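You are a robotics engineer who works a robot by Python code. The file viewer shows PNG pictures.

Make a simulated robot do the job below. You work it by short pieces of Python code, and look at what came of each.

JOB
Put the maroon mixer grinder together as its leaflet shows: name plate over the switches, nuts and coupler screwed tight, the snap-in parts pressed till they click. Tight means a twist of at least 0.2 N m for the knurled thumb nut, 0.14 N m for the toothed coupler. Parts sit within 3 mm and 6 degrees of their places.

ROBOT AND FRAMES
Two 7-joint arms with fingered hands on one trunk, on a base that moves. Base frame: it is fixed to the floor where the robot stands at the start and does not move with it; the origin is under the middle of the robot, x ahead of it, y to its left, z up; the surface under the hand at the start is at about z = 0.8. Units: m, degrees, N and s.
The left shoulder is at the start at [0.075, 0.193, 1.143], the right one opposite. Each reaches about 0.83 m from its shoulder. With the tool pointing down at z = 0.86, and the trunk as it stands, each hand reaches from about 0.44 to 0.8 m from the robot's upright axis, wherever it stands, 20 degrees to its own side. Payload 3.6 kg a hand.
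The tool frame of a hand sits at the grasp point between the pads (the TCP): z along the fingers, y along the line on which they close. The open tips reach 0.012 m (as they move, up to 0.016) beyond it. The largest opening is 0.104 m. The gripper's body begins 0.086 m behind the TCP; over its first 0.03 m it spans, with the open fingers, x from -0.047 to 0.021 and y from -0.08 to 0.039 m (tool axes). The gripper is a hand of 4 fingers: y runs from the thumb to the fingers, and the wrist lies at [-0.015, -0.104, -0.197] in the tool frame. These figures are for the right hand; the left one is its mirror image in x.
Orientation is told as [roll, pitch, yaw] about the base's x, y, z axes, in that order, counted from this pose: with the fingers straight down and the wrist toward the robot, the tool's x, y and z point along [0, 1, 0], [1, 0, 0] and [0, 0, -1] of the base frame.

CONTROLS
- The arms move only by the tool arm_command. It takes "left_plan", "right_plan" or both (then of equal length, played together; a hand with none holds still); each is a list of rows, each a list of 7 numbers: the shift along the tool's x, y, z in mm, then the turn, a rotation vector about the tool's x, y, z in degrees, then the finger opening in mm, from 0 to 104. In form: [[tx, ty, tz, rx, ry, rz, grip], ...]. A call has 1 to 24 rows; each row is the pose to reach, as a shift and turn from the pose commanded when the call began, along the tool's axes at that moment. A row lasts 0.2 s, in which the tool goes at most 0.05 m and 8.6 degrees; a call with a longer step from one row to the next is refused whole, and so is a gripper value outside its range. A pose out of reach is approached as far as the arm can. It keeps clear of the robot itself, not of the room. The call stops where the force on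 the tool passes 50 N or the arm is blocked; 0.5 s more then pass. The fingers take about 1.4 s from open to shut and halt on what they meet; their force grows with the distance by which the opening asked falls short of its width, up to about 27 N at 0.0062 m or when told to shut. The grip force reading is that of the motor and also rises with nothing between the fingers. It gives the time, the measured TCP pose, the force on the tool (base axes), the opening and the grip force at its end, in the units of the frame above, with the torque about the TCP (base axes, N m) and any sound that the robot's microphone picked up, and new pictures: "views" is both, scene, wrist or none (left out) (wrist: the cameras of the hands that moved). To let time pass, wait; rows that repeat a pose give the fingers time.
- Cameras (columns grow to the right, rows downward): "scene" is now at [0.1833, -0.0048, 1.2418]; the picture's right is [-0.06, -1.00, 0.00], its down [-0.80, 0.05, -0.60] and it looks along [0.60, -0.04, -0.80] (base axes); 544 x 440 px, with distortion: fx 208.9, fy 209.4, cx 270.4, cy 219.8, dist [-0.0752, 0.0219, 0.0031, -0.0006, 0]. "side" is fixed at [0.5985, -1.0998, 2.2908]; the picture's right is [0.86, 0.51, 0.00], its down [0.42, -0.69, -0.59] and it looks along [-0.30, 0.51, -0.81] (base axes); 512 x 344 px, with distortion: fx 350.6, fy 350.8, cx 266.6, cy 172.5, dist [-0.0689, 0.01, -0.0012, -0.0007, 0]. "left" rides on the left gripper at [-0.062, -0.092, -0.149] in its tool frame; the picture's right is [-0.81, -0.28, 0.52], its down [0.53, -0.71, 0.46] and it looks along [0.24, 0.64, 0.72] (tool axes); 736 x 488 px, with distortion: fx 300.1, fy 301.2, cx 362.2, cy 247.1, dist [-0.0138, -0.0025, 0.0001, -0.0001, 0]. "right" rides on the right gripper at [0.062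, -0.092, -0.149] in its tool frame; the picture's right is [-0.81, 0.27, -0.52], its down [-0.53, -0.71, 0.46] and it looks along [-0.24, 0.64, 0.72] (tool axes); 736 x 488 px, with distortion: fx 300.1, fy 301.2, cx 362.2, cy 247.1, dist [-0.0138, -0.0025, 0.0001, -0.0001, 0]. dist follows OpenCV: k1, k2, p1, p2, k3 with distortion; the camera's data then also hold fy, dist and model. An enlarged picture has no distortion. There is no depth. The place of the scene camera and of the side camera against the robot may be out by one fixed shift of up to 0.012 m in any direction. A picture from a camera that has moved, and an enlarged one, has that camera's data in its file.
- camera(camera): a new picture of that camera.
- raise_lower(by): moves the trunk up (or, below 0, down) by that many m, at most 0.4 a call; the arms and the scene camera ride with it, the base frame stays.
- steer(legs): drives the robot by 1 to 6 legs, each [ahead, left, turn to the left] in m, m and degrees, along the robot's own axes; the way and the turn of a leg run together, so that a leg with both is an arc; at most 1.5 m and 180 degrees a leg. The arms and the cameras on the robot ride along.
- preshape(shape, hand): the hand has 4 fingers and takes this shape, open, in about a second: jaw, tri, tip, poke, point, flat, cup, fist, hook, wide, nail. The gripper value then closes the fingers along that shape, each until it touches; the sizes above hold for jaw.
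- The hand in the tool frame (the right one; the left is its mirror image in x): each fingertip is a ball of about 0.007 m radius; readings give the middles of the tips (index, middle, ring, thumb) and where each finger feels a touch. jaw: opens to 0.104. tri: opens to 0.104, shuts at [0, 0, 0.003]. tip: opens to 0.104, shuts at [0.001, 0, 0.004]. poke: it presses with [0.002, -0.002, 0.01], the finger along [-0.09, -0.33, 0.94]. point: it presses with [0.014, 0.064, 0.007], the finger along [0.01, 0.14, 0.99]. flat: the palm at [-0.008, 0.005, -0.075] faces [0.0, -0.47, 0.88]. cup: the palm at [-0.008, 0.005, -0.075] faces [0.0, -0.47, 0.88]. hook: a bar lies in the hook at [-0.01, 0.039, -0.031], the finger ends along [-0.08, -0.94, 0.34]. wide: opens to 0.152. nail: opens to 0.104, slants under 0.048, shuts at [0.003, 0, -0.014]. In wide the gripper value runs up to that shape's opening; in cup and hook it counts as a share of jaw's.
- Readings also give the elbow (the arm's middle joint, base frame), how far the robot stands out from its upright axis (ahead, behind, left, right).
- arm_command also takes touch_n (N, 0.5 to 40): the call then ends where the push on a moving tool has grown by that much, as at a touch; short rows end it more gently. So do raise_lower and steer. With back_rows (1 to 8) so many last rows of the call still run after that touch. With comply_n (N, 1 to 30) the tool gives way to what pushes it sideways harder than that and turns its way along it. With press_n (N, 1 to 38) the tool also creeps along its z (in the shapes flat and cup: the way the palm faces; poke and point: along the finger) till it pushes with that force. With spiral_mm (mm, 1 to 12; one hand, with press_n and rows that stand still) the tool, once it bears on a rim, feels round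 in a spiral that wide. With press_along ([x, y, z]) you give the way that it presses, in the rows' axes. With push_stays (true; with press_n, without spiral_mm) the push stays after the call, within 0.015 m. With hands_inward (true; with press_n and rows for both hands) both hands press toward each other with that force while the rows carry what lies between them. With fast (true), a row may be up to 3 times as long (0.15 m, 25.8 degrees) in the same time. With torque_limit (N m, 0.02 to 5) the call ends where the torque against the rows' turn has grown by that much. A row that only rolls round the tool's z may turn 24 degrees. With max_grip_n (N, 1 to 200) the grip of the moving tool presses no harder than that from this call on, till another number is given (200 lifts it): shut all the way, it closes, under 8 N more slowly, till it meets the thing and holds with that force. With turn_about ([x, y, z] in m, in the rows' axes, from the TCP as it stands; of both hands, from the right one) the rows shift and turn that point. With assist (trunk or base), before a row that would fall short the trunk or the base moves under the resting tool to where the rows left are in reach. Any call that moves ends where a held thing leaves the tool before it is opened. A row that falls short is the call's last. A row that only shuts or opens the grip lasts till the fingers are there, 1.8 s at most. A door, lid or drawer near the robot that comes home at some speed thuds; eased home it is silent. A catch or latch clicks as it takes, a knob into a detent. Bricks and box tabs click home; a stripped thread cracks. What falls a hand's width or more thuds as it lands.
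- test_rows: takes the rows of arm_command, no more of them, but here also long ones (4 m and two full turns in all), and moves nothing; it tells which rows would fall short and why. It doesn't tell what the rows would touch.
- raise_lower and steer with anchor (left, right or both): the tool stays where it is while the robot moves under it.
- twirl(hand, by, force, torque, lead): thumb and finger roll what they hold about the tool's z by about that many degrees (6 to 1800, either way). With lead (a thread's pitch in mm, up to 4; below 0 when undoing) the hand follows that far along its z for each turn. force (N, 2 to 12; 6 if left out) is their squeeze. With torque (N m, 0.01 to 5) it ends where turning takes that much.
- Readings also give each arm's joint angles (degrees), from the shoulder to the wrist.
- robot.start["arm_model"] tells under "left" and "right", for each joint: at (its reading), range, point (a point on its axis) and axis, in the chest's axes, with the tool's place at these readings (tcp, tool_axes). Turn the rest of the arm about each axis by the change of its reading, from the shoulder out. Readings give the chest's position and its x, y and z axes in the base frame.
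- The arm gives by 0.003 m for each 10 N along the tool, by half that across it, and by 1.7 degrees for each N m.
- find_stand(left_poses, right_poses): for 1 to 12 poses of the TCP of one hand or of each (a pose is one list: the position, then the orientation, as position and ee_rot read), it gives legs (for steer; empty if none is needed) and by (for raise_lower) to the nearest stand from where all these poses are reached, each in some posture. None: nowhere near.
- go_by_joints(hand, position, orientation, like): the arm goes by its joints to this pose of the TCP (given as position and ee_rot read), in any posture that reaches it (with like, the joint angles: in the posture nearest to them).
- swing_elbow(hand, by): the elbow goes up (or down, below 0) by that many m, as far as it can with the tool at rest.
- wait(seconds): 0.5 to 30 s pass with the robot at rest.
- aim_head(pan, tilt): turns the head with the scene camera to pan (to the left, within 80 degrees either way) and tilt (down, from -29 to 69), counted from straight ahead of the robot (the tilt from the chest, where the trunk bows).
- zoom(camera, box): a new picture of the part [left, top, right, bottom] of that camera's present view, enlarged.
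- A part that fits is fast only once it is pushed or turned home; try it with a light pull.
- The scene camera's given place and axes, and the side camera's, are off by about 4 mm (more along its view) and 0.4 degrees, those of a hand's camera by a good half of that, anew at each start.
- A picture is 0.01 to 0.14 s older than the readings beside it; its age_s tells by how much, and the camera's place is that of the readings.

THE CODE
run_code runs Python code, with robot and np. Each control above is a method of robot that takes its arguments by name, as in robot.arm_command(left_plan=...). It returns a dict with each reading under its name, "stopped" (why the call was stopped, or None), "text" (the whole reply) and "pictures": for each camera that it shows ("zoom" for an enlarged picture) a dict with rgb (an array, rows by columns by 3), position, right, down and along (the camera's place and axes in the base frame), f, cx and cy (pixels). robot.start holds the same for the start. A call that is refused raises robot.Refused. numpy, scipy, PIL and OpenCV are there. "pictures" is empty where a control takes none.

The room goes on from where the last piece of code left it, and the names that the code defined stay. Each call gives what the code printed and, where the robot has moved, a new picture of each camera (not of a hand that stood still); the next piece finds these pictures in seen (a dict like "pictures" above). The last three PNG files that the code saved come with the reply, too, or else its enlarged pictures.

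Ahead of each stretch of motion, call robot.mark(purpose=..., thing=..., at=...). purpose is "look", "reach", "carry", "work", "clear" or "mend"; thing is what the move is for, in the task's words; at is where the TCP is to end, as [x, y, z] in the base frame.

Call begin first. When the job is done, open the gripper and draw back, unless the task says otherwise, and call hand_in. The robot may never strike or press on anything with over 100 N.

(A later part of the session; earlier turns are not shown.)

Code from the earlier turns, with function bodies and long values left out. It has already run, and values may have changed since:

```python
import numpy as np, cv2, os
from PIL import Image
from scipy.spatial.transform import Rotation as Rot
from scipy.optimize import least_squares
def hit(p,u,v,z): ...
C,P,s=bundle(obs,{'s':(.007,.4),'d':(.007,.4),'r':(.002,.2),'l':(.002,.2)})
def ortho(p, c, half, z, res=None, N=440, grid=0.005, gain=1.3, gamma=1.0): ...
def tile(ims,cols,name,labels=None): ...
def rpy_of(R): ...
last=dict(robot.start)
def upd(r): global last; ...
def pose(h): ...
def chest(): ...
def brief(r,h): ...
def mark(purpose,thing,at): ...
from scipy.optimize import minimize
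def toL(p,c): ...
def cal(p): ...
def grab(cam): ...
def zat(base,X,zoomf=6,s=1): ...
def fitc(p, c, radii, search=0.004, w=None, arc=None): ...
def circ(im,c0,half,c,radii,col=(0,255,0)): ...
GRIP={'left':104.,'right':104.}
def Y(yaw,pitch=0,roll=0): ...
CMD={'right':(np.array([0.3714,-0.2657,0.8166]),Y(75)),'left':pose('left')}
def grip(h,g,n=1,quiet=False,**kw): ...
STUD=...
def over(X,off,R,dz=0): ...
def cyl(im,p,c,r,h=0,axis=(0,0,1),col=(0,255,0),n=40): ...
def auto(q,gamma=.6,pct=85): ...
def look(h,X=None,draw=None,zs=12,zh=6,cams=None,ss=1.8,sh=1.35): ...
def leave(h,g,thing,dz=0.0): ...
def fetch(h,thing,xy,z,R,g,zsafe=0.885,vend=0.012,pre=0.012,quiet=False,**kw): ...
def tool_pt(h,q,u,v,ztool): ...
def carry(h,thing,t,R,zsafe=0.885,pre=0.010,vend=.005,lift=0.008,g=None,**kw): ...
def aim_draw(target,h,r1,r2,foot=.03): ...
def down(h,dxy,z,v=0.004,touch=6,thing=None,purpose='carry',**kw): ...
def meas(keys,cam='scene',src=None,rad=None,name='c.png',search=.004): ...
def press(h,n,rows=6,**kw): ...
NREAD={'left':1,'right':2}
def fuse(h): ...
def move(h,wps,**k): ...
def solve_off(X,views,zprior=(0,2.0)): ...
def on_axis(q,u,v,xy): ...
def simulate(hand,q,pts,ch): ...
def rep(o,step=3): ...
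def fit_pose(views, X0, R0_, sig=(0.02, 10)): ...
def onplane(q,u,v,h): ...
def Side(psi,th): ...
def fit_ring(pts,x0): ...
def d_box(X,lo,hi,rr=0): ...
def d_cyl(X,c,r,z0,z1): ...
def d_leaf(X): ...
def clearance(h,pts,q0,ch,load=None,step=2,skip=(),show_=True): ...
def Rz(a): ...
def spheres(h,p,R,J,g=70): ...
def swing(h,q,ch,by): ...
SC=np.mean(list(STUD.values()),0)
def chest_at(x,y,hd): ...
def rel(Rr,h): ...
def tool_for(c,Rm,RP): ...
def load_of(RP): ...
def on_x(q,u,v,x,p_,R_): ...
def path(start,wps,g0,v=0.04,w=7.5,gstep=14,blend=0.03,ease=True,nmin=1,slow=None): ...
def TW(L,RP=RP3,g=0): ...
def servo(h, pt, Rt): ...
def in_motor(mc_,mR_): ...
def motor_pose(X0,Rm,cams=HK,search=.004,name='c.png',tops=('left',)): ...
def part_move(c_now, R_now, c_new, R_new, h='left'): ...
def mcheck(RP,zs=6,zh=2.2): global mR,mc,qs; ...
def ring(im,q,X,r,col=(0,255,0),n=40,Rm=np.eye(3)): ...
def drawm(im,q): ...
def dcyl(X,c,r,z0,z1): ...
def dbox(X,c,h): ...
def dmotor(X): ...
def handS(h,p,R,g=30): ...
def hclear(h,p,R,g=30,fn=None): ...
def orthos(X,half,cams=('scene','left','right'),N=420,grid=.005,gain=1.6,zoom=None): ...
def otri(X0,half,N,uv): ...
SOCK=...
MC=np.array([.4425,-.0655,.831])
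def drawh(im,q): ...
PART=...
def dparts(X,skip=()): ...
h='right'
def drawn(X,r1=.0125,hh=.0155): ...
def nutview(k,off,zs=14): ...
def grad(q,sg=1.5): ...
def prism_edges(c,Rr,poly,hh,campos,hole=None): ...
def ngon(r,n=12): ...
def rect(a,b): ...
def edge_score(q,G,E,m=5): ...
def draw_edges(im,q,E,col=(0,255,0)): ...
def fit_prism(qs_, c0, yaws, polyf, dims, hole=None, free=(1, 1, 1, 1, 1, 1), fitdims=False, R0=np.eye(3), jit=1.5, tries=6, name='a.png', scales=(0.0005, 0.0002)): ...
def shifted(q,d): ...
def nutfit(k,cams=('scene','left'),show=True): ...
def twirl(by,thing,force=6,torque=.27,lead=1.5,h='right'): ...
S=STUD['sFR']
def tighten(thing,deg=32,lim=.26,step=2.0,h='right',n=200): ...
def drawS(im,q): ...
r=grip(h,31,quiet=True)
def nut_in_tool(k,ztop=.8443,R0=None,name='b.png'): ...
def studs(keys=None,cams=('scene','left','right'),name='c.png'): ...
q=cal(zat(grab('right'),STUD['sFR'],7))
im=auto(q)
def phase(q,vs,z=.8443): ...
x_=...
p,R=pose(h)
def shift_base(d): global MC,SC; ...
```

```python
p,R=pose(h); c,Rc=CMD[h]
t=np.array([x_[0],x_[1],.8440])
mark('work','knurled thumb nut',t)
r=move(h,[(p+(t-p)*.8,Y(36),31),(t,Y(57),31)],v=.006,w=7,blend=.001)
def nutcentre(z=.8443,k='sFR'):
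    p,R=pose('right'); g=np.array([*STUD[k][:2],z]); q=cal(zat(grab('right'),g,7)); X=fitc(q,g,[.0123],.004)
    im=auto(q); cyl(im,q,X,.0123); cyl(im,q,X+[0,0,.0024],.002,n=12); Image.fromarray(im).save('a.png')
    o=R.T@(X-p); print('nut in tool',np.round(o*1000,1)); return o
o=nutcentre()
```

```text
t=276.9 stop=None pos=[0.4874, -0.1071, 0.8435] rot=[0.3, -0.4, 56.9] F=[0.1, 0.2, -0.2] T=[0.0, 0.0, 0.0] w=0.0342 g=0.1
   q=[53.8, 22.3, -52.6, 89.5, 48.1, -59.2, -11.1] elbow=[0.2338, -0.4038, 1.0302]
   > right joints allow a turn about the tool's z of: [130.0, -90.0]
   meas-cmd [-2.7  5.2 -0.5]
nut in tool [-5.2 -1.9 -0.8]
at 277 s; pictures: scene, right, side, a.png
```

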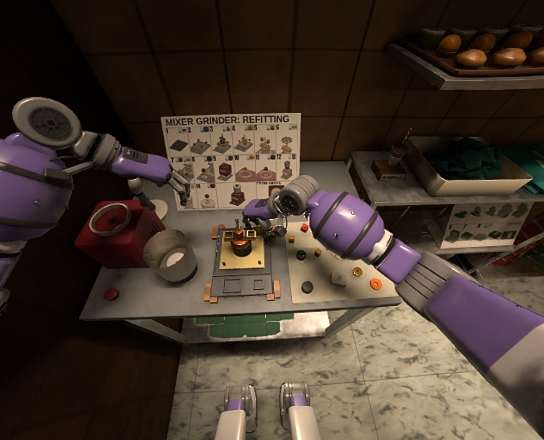

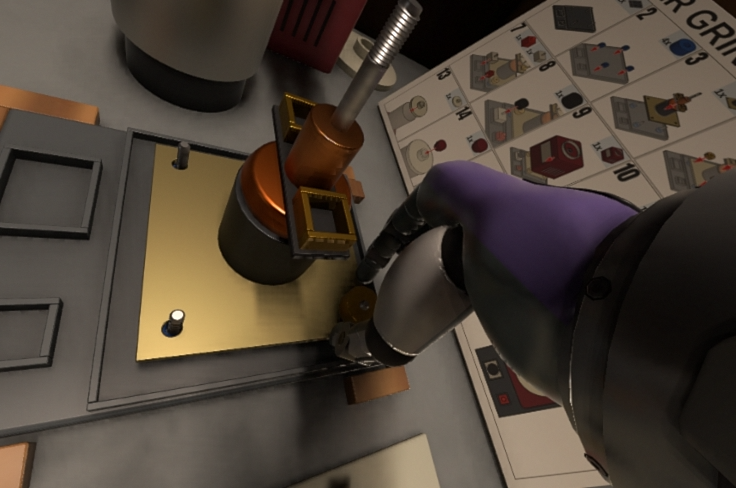

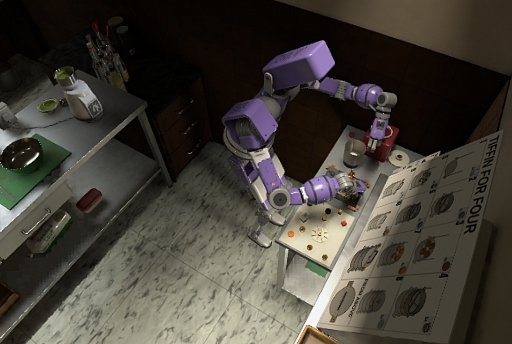

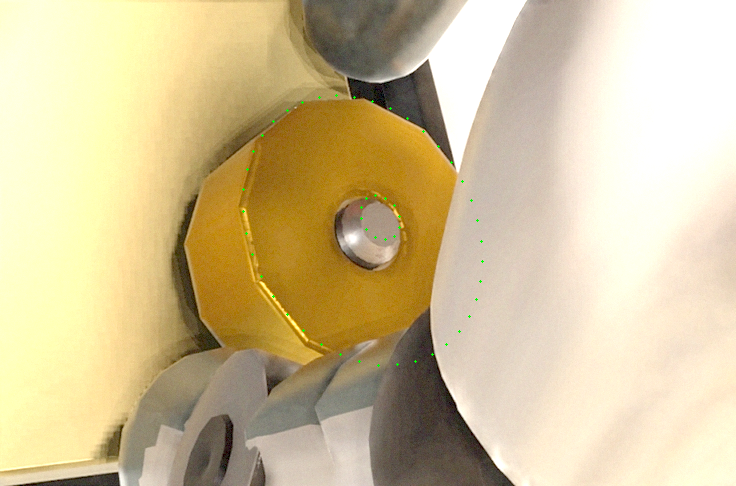

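```python
def nudge(o,want=(0,0),dz=0,h='right',R_=None):
    p,R=pose(h); c,Rc=CMD[h]; d=R@np.array([o[0]-want[0],o[1]-want[1],0]); d[2]=dz
    return move(h,[(c+d,Rc if R_ is None else R_,GRIP[h])],v=.005,hold=1)
CMD[h]=pose(h); NREAD[h]=1
r=nudge(o,want=(.0002,-.0005),dz=.0003)
o=nutcentre()
```

```text
t=277.8 stop=None pos=[0.4918, -0.1124, 0.8436] rot=[0.4, -0.4, 56.9] F=[0.5, -0.2, 0.9] T=[-0.02, 0.0, -0.03] w=0.0342 g=0.0
   q=[54.1, 22.5, -52.4, 88.7, 49.0, -59.0, -12.0] elbow=[0.235, -0.4061, 1.0335]
   > right joints allow a turn about the tool's z of: [130.0, -80.0]
   meas-cmd [ 0.7 -1.1 -0.2]
nut in tool [ 0.7 -1.8 -0.7]
at 278 s; pictures: scene, right, side, a.png
```

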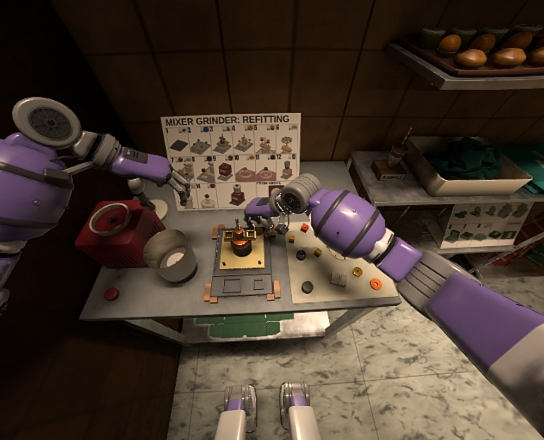

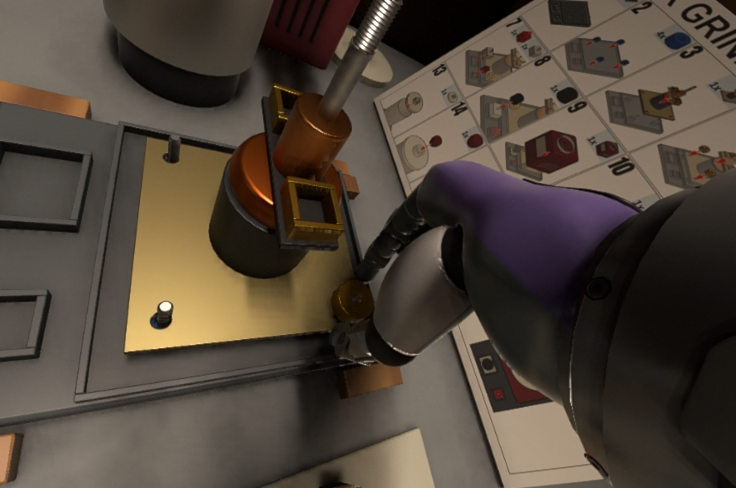

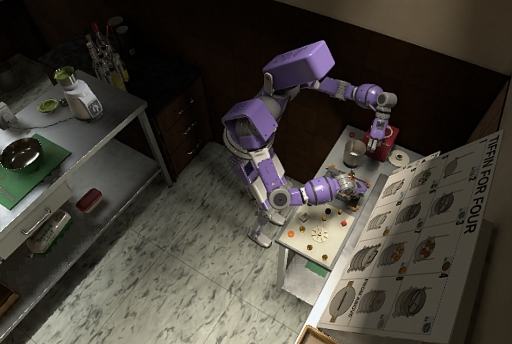

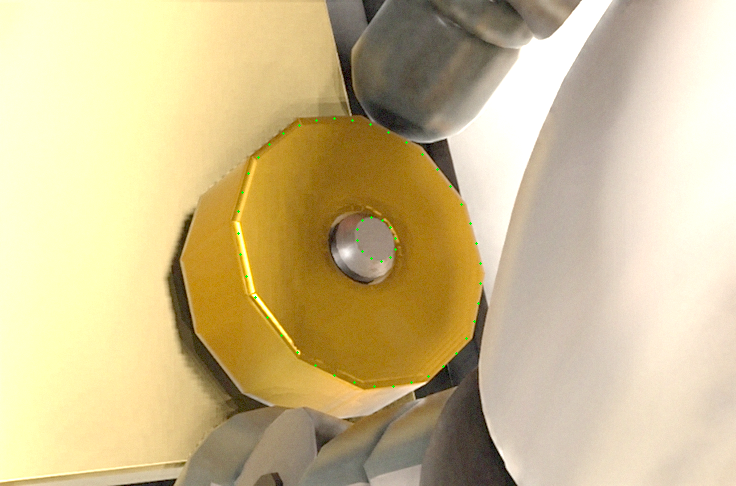

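```python
def twist(deg,step=3.0,h='right',dxy=(0,0)):
    n=max(1,int(round(abs(deg)/step))); rows=[[dxy[0]*(i+1)/n,dxy[1]*(i+1)/n,0,0,0,deg*(i+1)/n,0] for i in range(n)]
    c,Rc=CMD[h]; r=upd(robot.arm_command(**{h+'_plan':rows})); CMD[h]=(c+Rc@np.array([*dxy,0])/1000,Rc@Rz(deg)); rd(r,h); return r
def rd(r,h='right'):
    p,R=pose(h); t=r['text']
    print('t',r['time_s'],'stop',r['stopped'],'pos',p,'yaw',round(rpy_of(R)[2],1),'Ftool',np.round(R.T@r[h+'_wrist_force'],1),'Tz',r[h+'_ft_torque'][2],'w',r[h+'_width'],'g',r[h+'_grip_force'])
    print('   tips',r[h+'_fingertips'][0],r[h+'_fingertips'][3],'touch',r.get(h+'_touch') if h+'_touch' in t else None, t[t.find('head pan')+28:])
mark('work','knurled thumb nut',pose(h)[0])
r=grip(h,0,n=3,quiet=True,max_grip_n=200); rd(r)
r=twist(12)
o=nutcentre()
```

```text
t 279.7 stop None pos [ 0.4914 -0.1119  0.8432] yaw 57.0 Ftool [0.1 0.5 0. ] Tz 0.06 w 0.0166 g 27.0
   tips [0.0007, 0.0153, 0.0038] [-0.0011, -0.0164, 0.0013] touch [[0.0002, 0.0116, 0.0037], None, None, [0.001, -0.0118, 0.0023]] 
t 280.9 stop None pos [ 0.4915 -0.1118  0.8419] yaw 45.3 Ftool [3.7 2.1 0.8] Tz 0.17 w 0.016 g 26.6
   tips [0.0008, 0.0145, 0.0039] [-0.0032, -0.0168, 0.0022] touch [[0.0, 0.012, 0.0032], None, None, [-0.002, -0.0136, 0.0025]] 
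nut in tool [ 0.6 -2.1 -2.4]
at 281 s; pictures: scene, right, side, a.png
```

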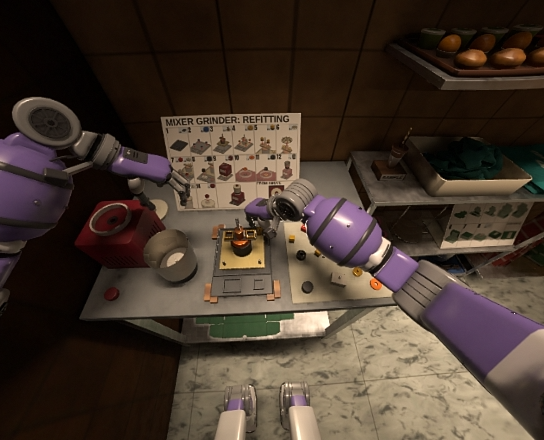

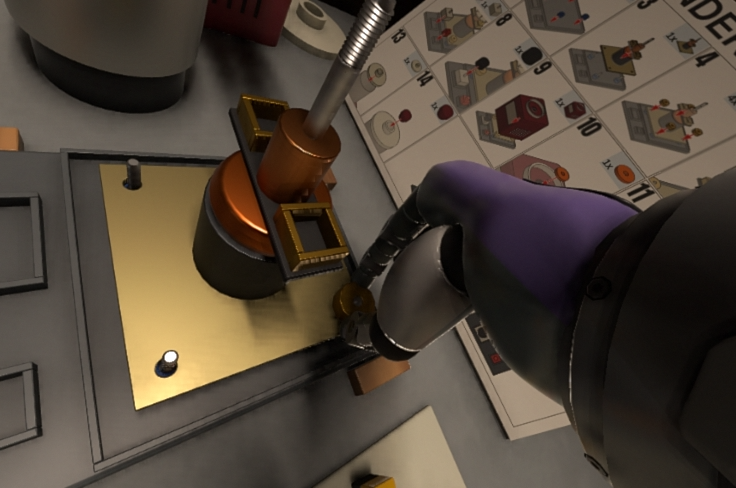

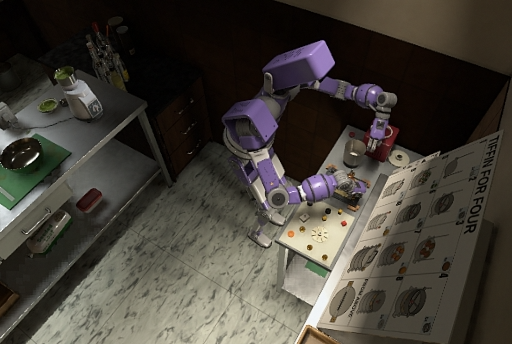

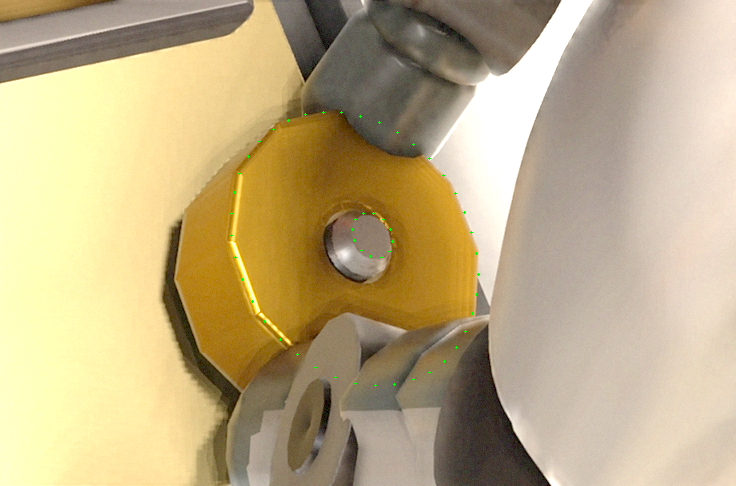

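```python
q=cal(zat(grab('right'),np.array([*STUD['sFR'][:2],.8443]),7))
phase(q,[(277,125),(338,113),(240,175),(232,242),(257,313),(457,192),(477,255)],.8435)
r=twist(8,step=4)
q=cal(zat(grab('right'),np.array([*STUD['sFR'][:2],.8443]),7)); Image.fromarray(auto(q)).save('a.png')
```

```text
centre [ 0.4902 -0.1129] r 12.48 phase 13.4
t 281.7 stop None pos [ 0.4923 -0.1109  0.8436] yaw 37.3 Ftool [3.1 1.1 0.6] Tz 0.21 w 0.0161 g 27.4
   tips [0.0013, 0.0154, 0.004] [-0.0015, -0.017, 0.0025] touch [[-0.0001, 0.0118, 0.0044], None, None, [0.0009, -0.0127, 0.0021]]
at 282 s; pictures: scene, right, side, a.png
```

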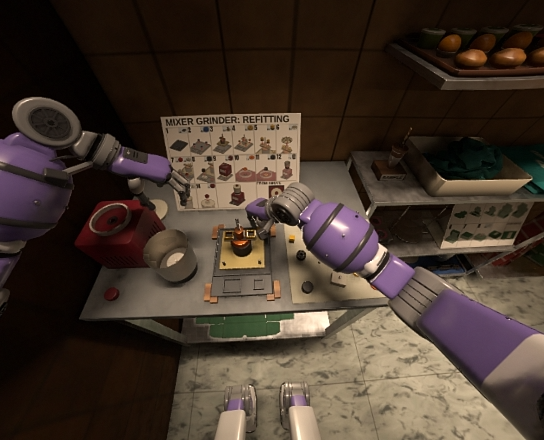

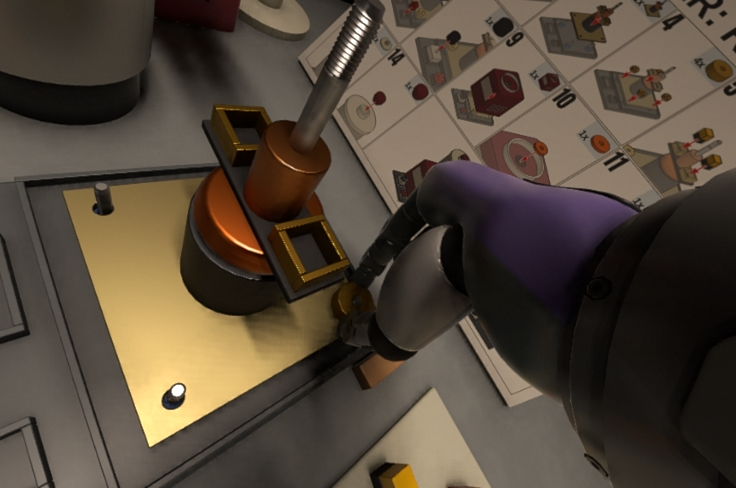

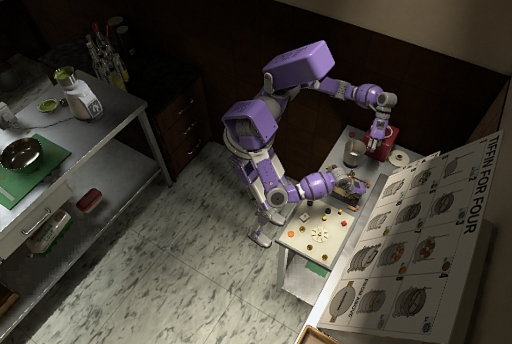

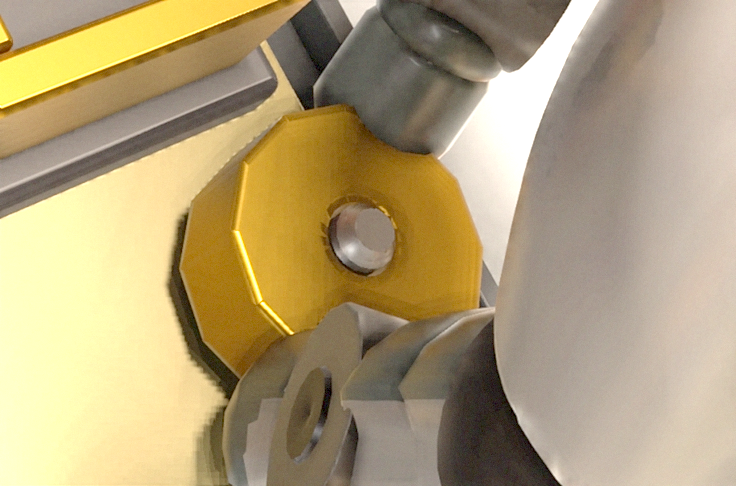

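```python
phase(q,[(284,117),(347,106),(245,163),(236,231),(259,303),(457,180),(482,247)],.8443)
r=twist(14,step=4.7)
q=cal(zat(grab('right'),np.array([*STUD['sFR'][:2],.8443]),7)); Image.fromarray(auto(q)).save('a.png')
```

```text
centre [ 0.4904 -0.1125] r 12.55 phase 4.5
t 282.7 stop None pos [ 0.4938 -0.1174  0.8432] yaw 23.0 Ftool [-8.4 -2.8  0.3] Tz 0.15 w 0.0153 g 27.1
   tips [0.0017, 0.0134, 0.0031] [0.0005, -0.0172, 0.0029] touch [[0.0018, 0.0098, 0.0033], None, None, [0.0034, -0.013, 0.0025]]
at 283 s; pictures: scene, right, side, a.png
```

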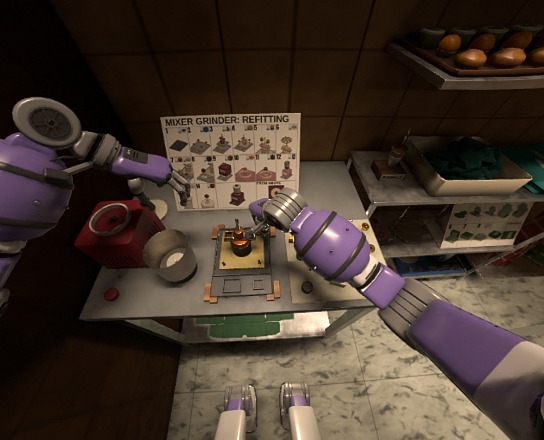

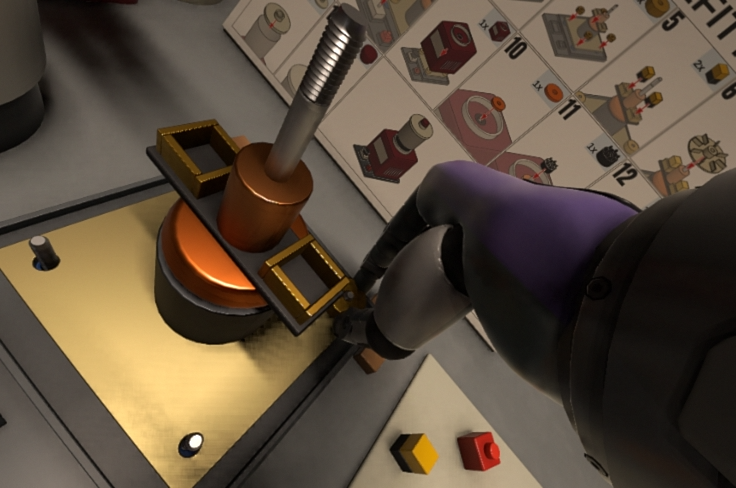

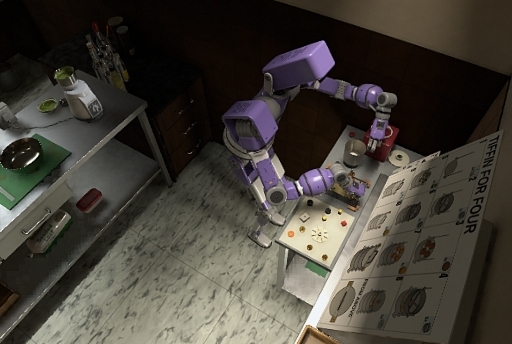

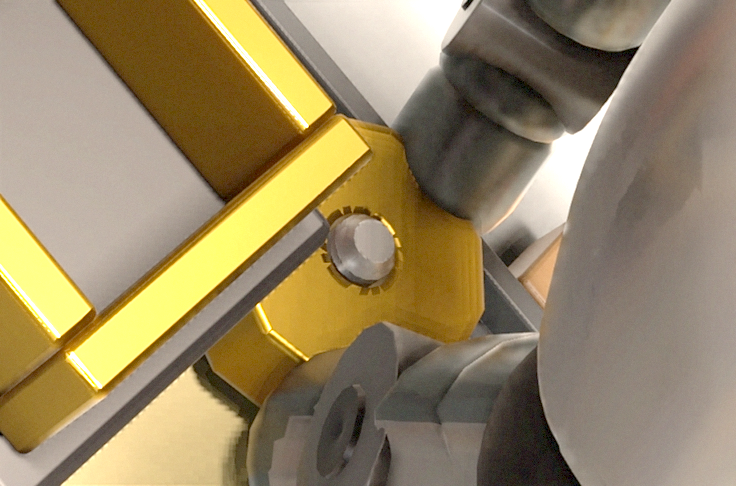

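```python
p,R=pose(h)
ctr=hit(q,362,248,.8443); print('nut',ctr,np.round(R.T@(ctr-p)*1000,1))
for u,v in [(387,128),(478,228),(483,305),(268,332),(258,305)]:
    d=hit(q,u,v,.8443)-ctr; print(round(np.hypot(d[0],d[1])*1000,1),round(np.degrees(np.arctan2(d[1],d[0]))%30,1))
print(r['text'][r['text'].find('right_position'):])
o_=studs(cams=('scene','left'),name=None)
qs=look(h,np.array([.465,-.115,.89]),None,zs=9,zh=5,cams=('side','left','scene'),sh=1.35)
```

```text
nut [ 0.4899 -0.1129  0.8443] [ 5.7 -1.8 -1.1]
12.4 0.9
12.7 2.6
12.6 29.1
12.7 28.9
12.1 18.3
right_position: [0.4938, -0.1174, 0.8432]
right_ee_rot: [0.1, -0.4, 23.0]
right_wrist_force: [0.7, -8.8, -0.3]
right_ft_torque: [-0.03, -0.03, 0.15]
right_width: 0.0153
right_grip_force: 27.1
right_shape: tip
right_fingertips: [[0.0017, 0.0134, 0.0031], [-0.0087, -0.0029, -0.0572], [-0.0251, -0.0036, -0.0664], [0.0005, -0.0172, 0.0029]]
right_touch: [[0.0018, 0.0098, 0.0033], -, -, [0.0034, -0.013, 0.0025]]
right_joint angles: [45.1, 16.5, -47.2, 96.7, 15.0, -69.3, 26.9]
right_elbow: [0.2026, -0.3739, 1.0007]
right joints allow a turn about the tool's z of: [100.0, -120.0]
trunk travel left (down, up): [-0.486, 0.05]
robot x, y, heading: [0.0048, -0.1146, -0.1]
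stands out: [0.539, 0.26, 0.475, 0.333]
chest position: [0.025, -0.1153, 1.2675]
chest axes: [[0.9518, -0.0003, -0.3067], [0.0004, 1.0, 0.0004], [0.3067, -0.0005, 0.9518]]
head pan, tilt: [-3.3, 53.0]
scene {'sFL': (-1.2, -2.3), 'sFR': (-3.8, -3.9), 'sNL': (-0.2, 0.0), 'sNR': (-0.2, -0.1)}
left {'sFL': (-1.4, 1.1), 'sFR': (-2.2, 4.1), 'sNL': (-1.0, 0.4), 'sNR': (-1.0, 0.3)}
at 283 s; pictures: a.png, b.png, c.png
```

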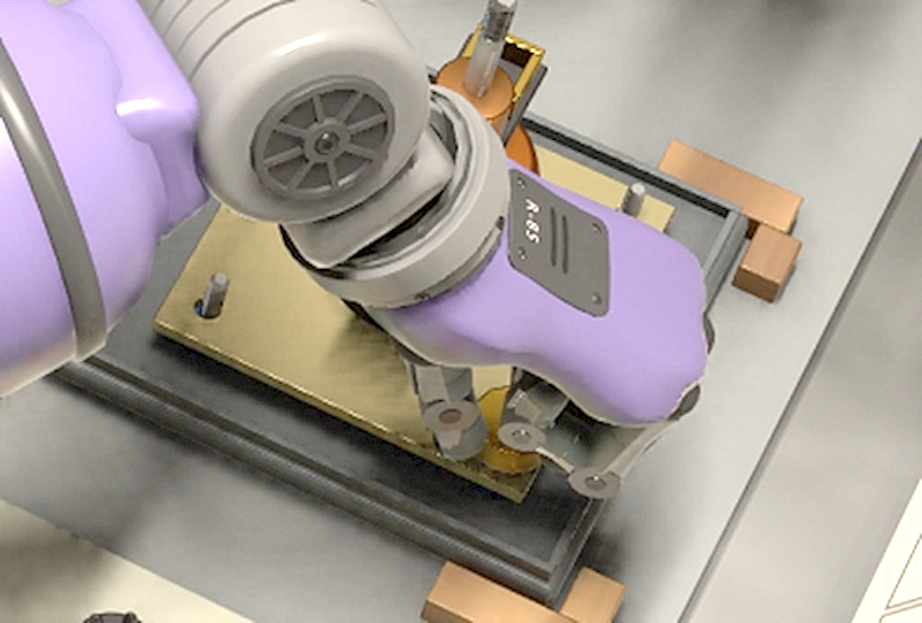

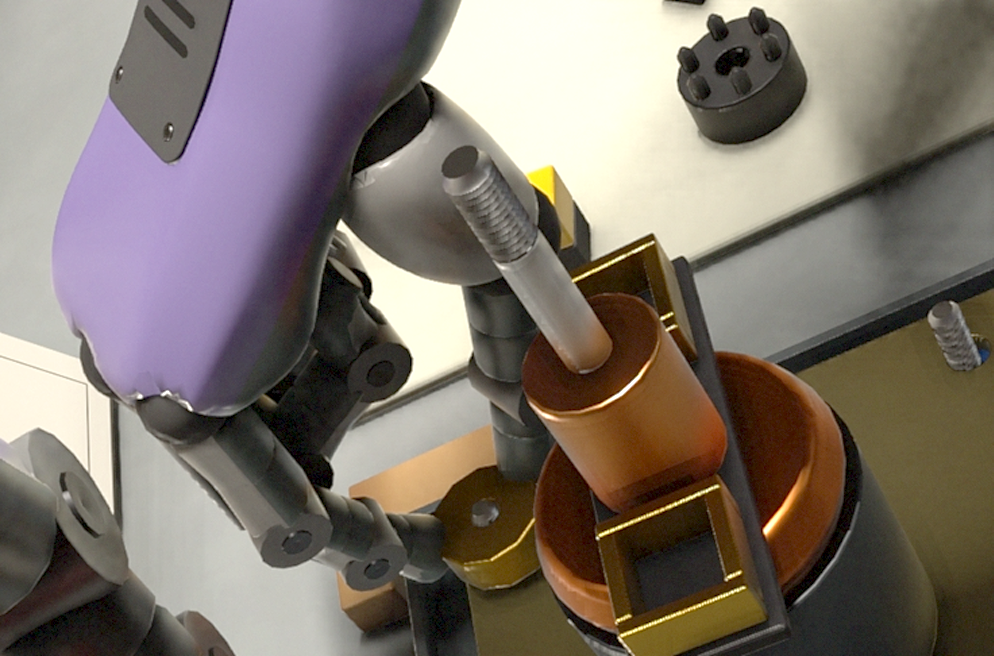

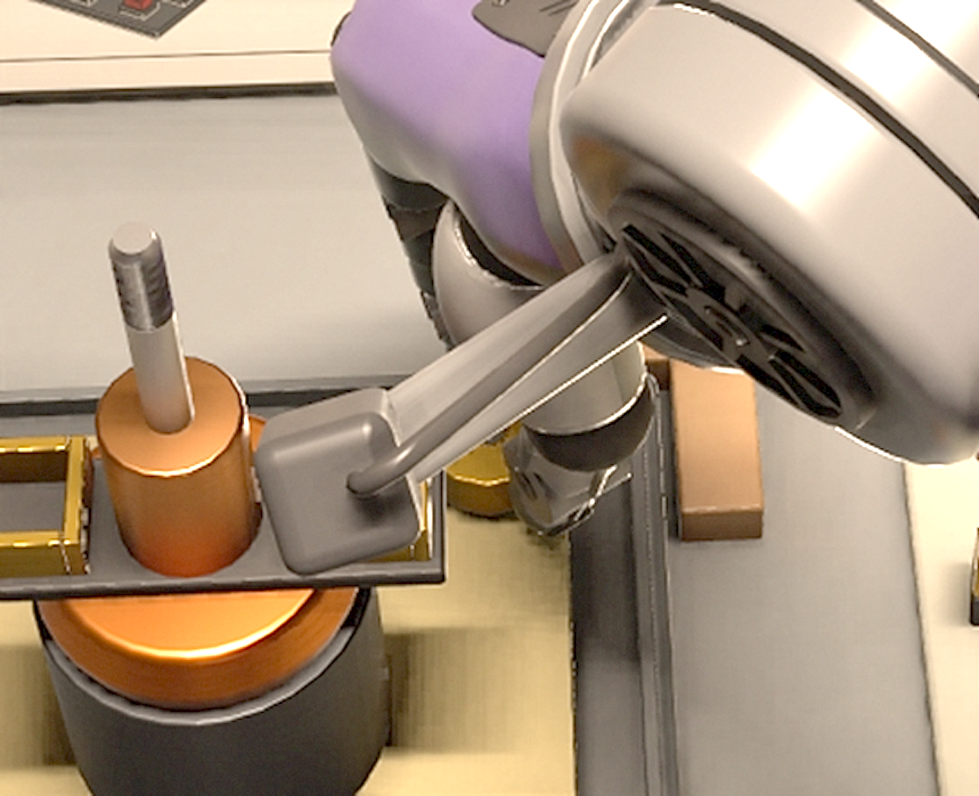

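```python
mark('work','knurled thumb nut',CMD[h][0])
r=grip(h,30,quiet=True); rd(r)
c,Rc=CMD[h]; print('cmd',c,rpy_of(Rc))
D=Rz(77.5-rpy_of(pose(h)[1])[2])
r=move(h,[(c+[0,0,.0002],D@Rc,30)],v=.006,w=8)
o=nutcentre()
```

```text
t 284.8 stop None pos [ 0.4938 -0.1169  0.8435] yaw 23.0 Ftool [-0.2  0.2  0.6] Tz -0.02 w 0.0312 g 0.0
   tips [-0.0006, 0.0233, 0.0035] [0.0003, -0.0238, 0.0026] touch None 
cmd [ 0.4915 -0.1118  0.8437] [ 0.5138 -0.1359 22.9006]
t=287.0 stop=None pos=[0.4917, -0.111, 0.8446] rot=[0.5, -0.2, 77.3] F=[0.0, 0.5, -0.6] T=[-0.01, 0.01, 0.01] w=0.0305 g=0.0
   q=[59.8, 20.9, -54.0, 79.1, 67.5, -62.8, -39.9] elbow=[0.2593, -0.3977, 1.0502]
   > right joints allow a turn about the tool's z of: [160.0, -60.0]
   meas-cmd [0.2 0.8 0.7]
nut in tool [ 1.1 -0.3  0.3]
at 287 s; pictures: scene, right, side, a.png
```

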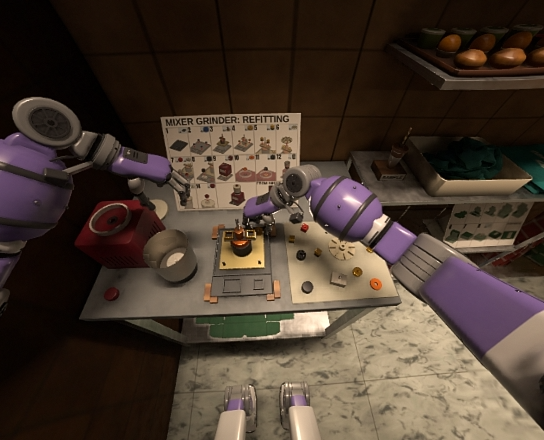

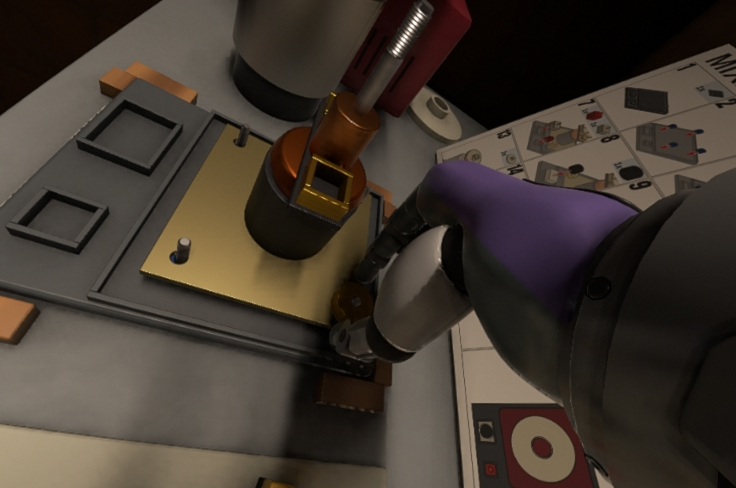

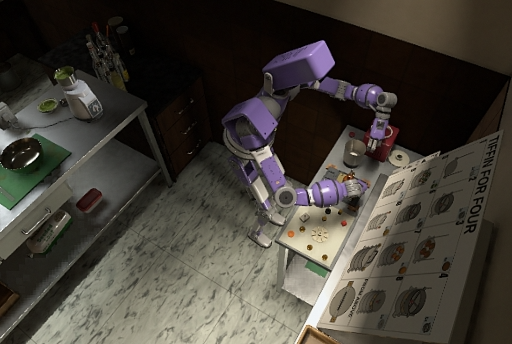

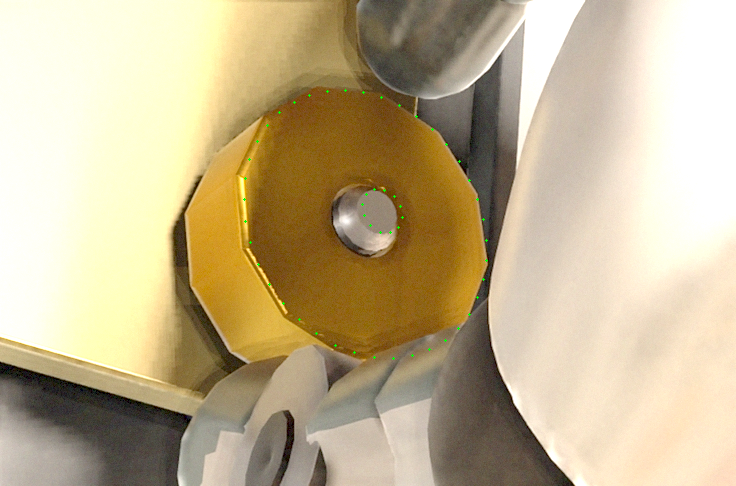

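```python
def nutphase(k,z=.8443,name='a.png',search=.004):
    p,R=pose('right'); g=np.array([*STUD[k][:2],z]); q=cal(zat(grab('right'),g,7)); X=fitc(q,g,[.0123],search); G=grad(q,2.0); best_=[]
    for ph in np.arange(0,30,2.):
        f=lambda x:-edge_score(q,G,prism_edges(X+[x[0]/1000,x[1]/1000,0],Rz(ph+x[2]),ngon(.0126),0,q['position']),m=8)
        s=minimize(f,[0,0,0],method='Nelder-Mead',options=dict(xatol=.03,fatol=1e-5,maxfev=120,initial_simplex=[[0,0,0],[.4,0,0],[0,.4,0],[0,0,1]])); best_.append((s.fun,ph+s.x[2],s.x[:2]))
    f,ph,d=min(best_,key=lambda a:a[0]); X=X+[d[0]/1000,d[1]/1000,0]
    if name: im=auto(q); draw_edges(im,q,prism_edges(X,Rz(ph),ngon(.0126),0,q['position'])); Image.fromarray(im).save(name)
    o=R.T@(X-p); yaw=rpy_of(R)[2]; print('nut in tool',np.round(o*1000,1),'vertex phase',round(ph%30,1),'| hand past flat middle by',round((ph+15-yaw+15)%30-15,1)); return o,ph%30
o,ph0=nutphase('sFR',name='b.png')
c,Rc=CMD[h]; mark('work','knurled thumb nut',c)
r=move(h,[(c+Rc@np.array([.0005,0,0])-[0,0,.0004],Rc,29)],quiet=True)
r=grip(h,0,n=3,quiet=True); rd(r)
r=twist(16,step=4,dxy=(.8,0))
o,ph=nutphase('sFR')
```

```text
nut in tool [ 1.2 -0.2  0.3] vertex phase 29.0 | hand past flat middle by -3.3
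t 289.3 stop None pos [ 0.4877 -0.1098  0.8452] yaw 77.3 Ftool [ 7.2 -0.4  1.3] Tz 0.03 w 0.0168 g 27.0
   tips [0.0001, 0.015, 0.003] [0.0039, -0.0158, 0.0023] touch [[-0.0012, 0.0106, 0.0031], None, None, [0.0017, -0.0106, 0.0014]] 
t 290.5 stop None pos [ 0.4863 -0.1097  0.8425] yaw 61.6 Ftool [ 8.9 -2.6  1.2] Tz 0.09 w 0.0165 g 27.1
   tips [0.0011, 0.0142, 0.0034] [-0.0017, -0.0143, 0.0017] touch [[-0.001, 0.0101, 0.0035], None, None, [-0.0028, -0.0094, 0.0016]] 
nut in tool [-0.3 -0.  -1.8] vertex phase 18.3 | hand past flat middle by 1.7
at 290 s; pictures: scene, right, side, b.png, a.png
```

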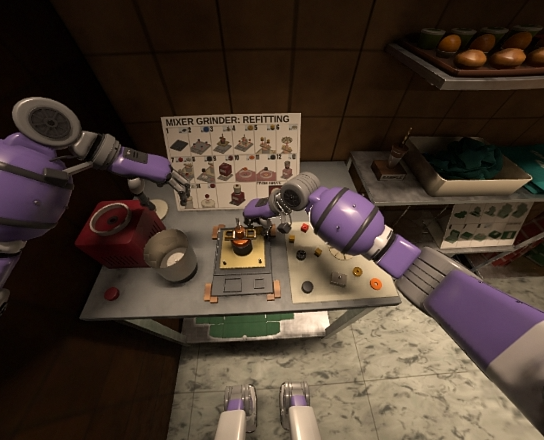

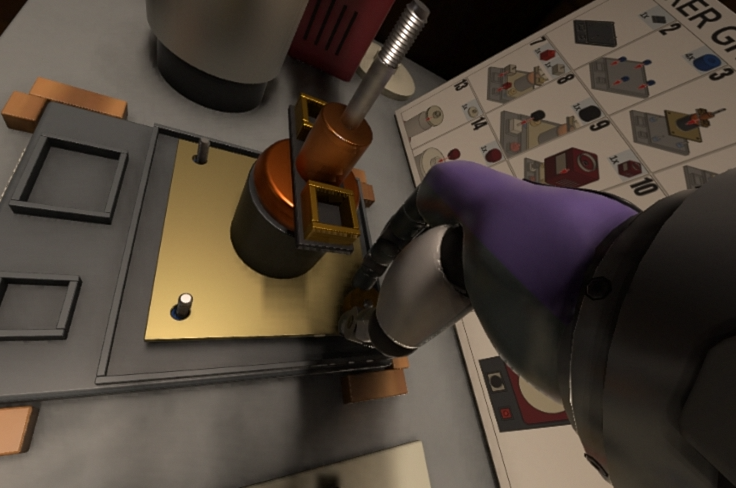

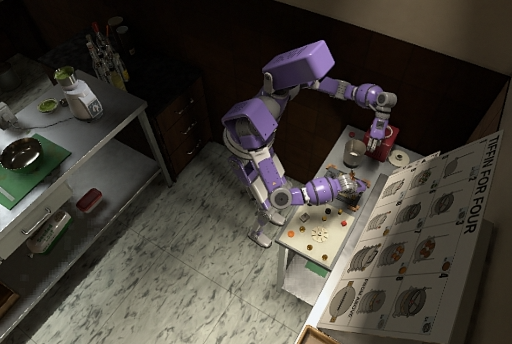

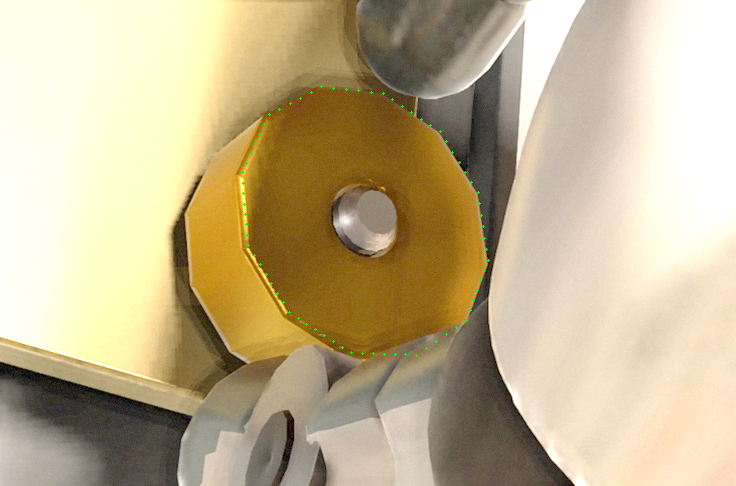

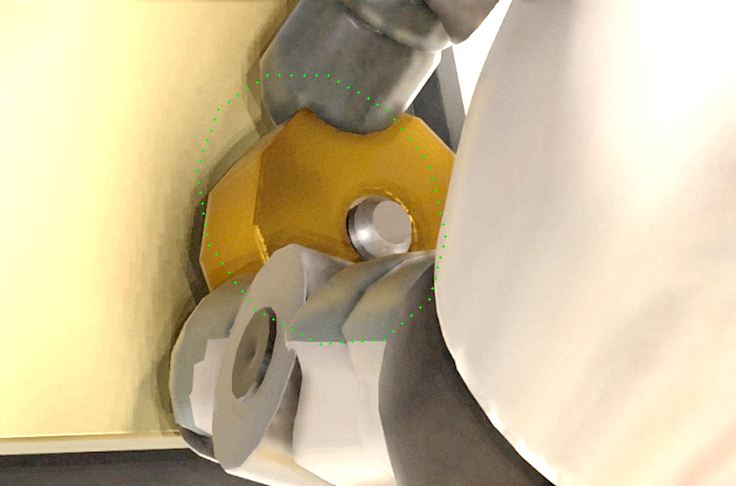

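```python
mark('clear','knurled thumb nut',[.49,-.113,.88])
r=grip(h,34,quiet=True); rd(r)
c,Rc=CMD[h]; del PART['nutL']
t=np.array([*P['nutFR'][:2],.8192]); R_=Y(60)
W=[(np.array([c[0],c[1],.882]),Rc,34),(np.array([t[0],t[1],.882]),R_,37),(t+[0,0,.014],R_,37),(t,R_,37)]
mark('reach','knurled thumb nut',t)
r=move(h,W,slow=[.6,1,.6,.3])
def matnut(key,name='a.png',z=.818):
    p,R=pose('right'); g=np.array([*P[key][:2],z]); q=cal(zat(grab('right'),g,6)); X=fitc(q,g,[.0123],.004)
    im=auto(q); cyl(im,q,X,.0123,.0108); Image.fromarray(im).save(name); o=R.T@(X-p); print('nut in tool',np.round(o*1000,1)); return o
o=matnut('nutFR')
o_=studs(keys=['sFL','sFR','sNL','sNR'],cams=('scene','left'),name='b.png')
```

```text
t 292.4 stop None pos [ 0.4867 -0.108   0.844 ] yaw 61.6 Ftool [-0.1  0.3 -0.5] Tz 0.01 w 0.0352 g 0.1
   tips [0.0001, 0.0238, 0.0038] [0.0, -0.0253, 0.0033] touch None 
t=295.9 stop=None pos=[0.5084, -0.4567, 0.8207] rot=[0.0, 0.0, 60.1] F=[-0.1, -0.4, -0.7] T=[0.0, 0.0, 0.05] w=0.0373 g=0.0
   q=[51.0, 46.2, -33.0, 60.2, 90.6, -65.3, -73.1] elbow=[0.1885, -0.5205, 1.0852]
   > right joints allow a turn about the tool's z of: [210.0, -30.0]
   meas-cmd [1.3 0.2 1.5]
nut in tool [0.3 0.3 2.7]
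scene {'sFL': (0.6, -2.9), 'sFR': (1.5, -0.1), 'sNL': (1.4, -1.0), 'sNR': (1.9, -1.1)}
left {'sFL': (0.5, 1.6), 'sFR': (1.3, 1.3), 'sNL': (1.0, 0.5), 'sNR': (1.6, 0.7)}
at 296 s; pictures: scene, right, side, a.png, b.png
```

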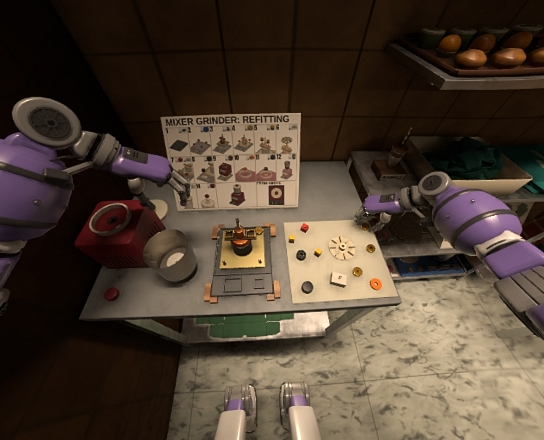

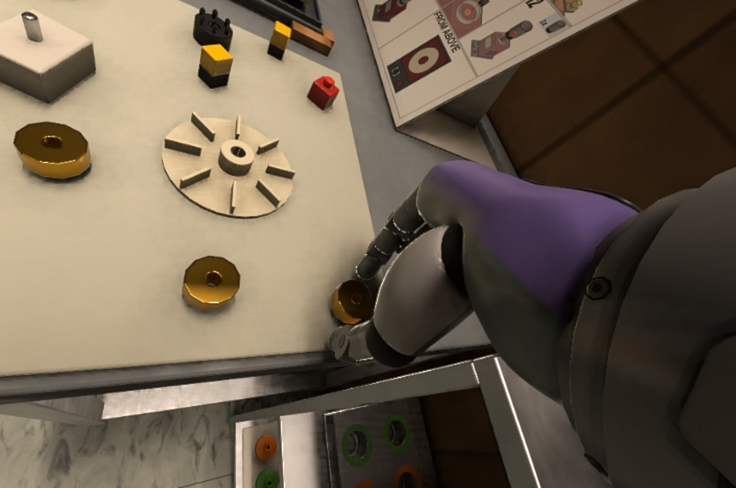

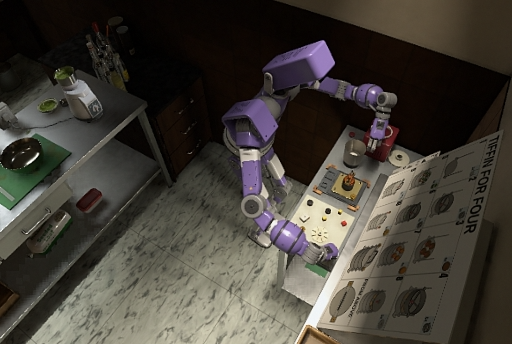

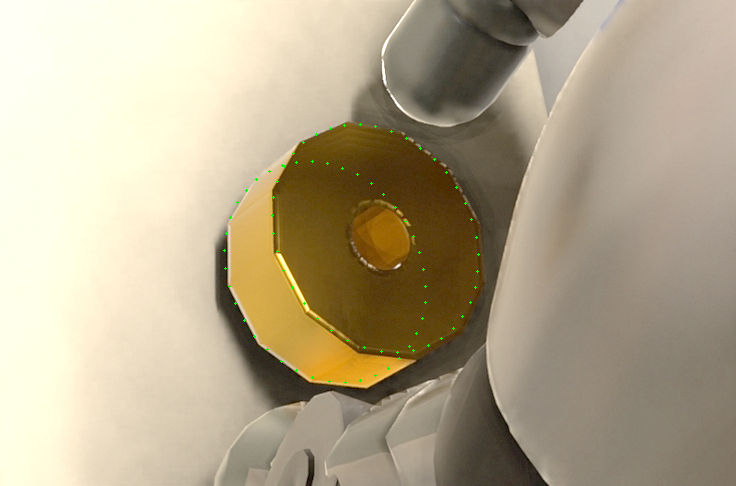

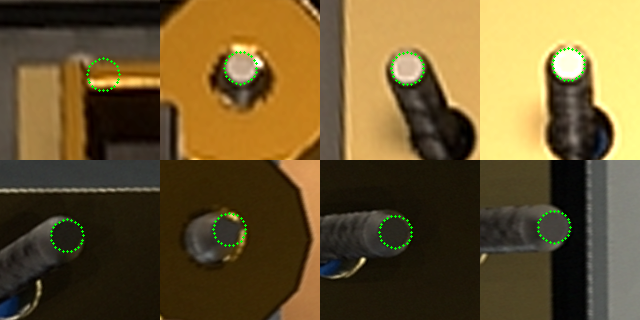

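```python
NOM={'sFL':(.049,.049),'sFR':(.049,-.049),'sNL':(-.049,.049),'sNR':(-.049,-.049)}
NOMS={'speed':(-.1059,.025,.8235),'red':(-.1059,-.045,.8235),'bL':(-.0014,.027,.906),'bR':(-.0014,-.029,.906)}
def set_base(x,y,th):
    global MC,SC,BASE
    BASE=np.array([x,y,th]); Rr=Rz(th); c=np.array([x,y,0])
    for k,v in NOM.items(): STUD[k]=c+Rr@np.array([*v,.8467])
    for k,v in NOMS.items(): SOCK[k]=c+Rr@np.array(v)
    MC=c+Rr@np.array([-.0014,-.001,.831]); SC=c+[0,0,.8467]
set_base(.4414+.0017,-.0641-.0003,.55); print(STUD)
r=move(h,[(CMD[h][0]-[0,0,.001],CMD[h][1],30)],quiet=True)
r=grip(h,0,max_grip_n=8,quiet=True); rd(r)
o=matnut('nutFR',name='b.png'); off=np.array([o[0],o[1],o[2]])
R1=Y(105); t=over(STUD['sFL']+[0,0,.0108+.004],off,R1)
c,Rc=CMD[h]
W=[(c+[0,0,.008],Rc,0),(np.array([c[0],c[1],.88]),Rc,0),(np.array([.522,-.20,.882]),Y(88),0),(np.array([.518,-.06,.880]),Y(103),0),(t+[0.002,0,.013],R1,0),(t,R1,0)]
kw=dict(slow=[.25,.8,1,1,.6,.15],blend=.015)
pts=path(CMD[h],W,0,**kw); print(len(pts),[int(hclear(h,pp,RR,25)[0]*1000) for pp,RR,gg in pts])
o2=simulate(h,np.array(last['right_joint angles']),pts,chest()); print(np.round(o2[-1][0]),min(x[2] for x in o2),max(x[1] for x in o2))
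mark('carry','knurled thumb nut',t)
r=move(h,W,**kw)
```

```text
{'sFL': array([ 0.4916, -0.0149,  0.8467]), 'sFR': array([ 0.4926, -0.1129,  0.8467]), 'sNL': array([ 0.3936, -0.0159,  0.8467]), 'sNR': array([ 0.3946, -0.1139,  0.8467])}
t 298.1 stop None pos [ 0.5063 -0.457   0.819 ] yaw 60.1 Ftool [0.1 0.  0.1] Tz 0.01 w 0.0236 g 8.1
   tips [0.001, 0.017, 0.0022] [-0.0008, -0.0177, 0.0027] touch [[0.0002, 0.013, 0.0035], None, None, [0.0008, -0.0107, 0.0035]] 
nut in tool [-1.5  1.1  1. ]
19 [315, 314, 311, 278, 241, 204, 168, 133, 101, 72, 52, 40, 35, 36, 31, 25, 24, 23, 23]
[ 71.   1. -57.  53.  76. -74. -69.] 23.8509752812134 7.808991384052913e-05
t=302.4 stop=None pos=[0.4896, -0.0162, 0.8607] rot=[-0.2, 0.2, 105.0] F=[0.8, 0.6, -0.2] T=[-0.02, 0.02, -0.01] w=0.0222 g=7.8
   q=[70.3, 0.7, -56.2, 53.4, 75.4, -73.8, -69.0] elbow=[0.3013, -0.2891, 1.0832]
   > right_touch: [[0.0005, 0.0133, 0.0037], -, -, [0.002, -0.0104, 0.0025]]
   > right joints allow a turn about the tool's z of: [140.0, -20.0]
   meas-cmd [-0.9  0.2 -1.8]
at 302 s; pictures: scene, right, side, b.png
```

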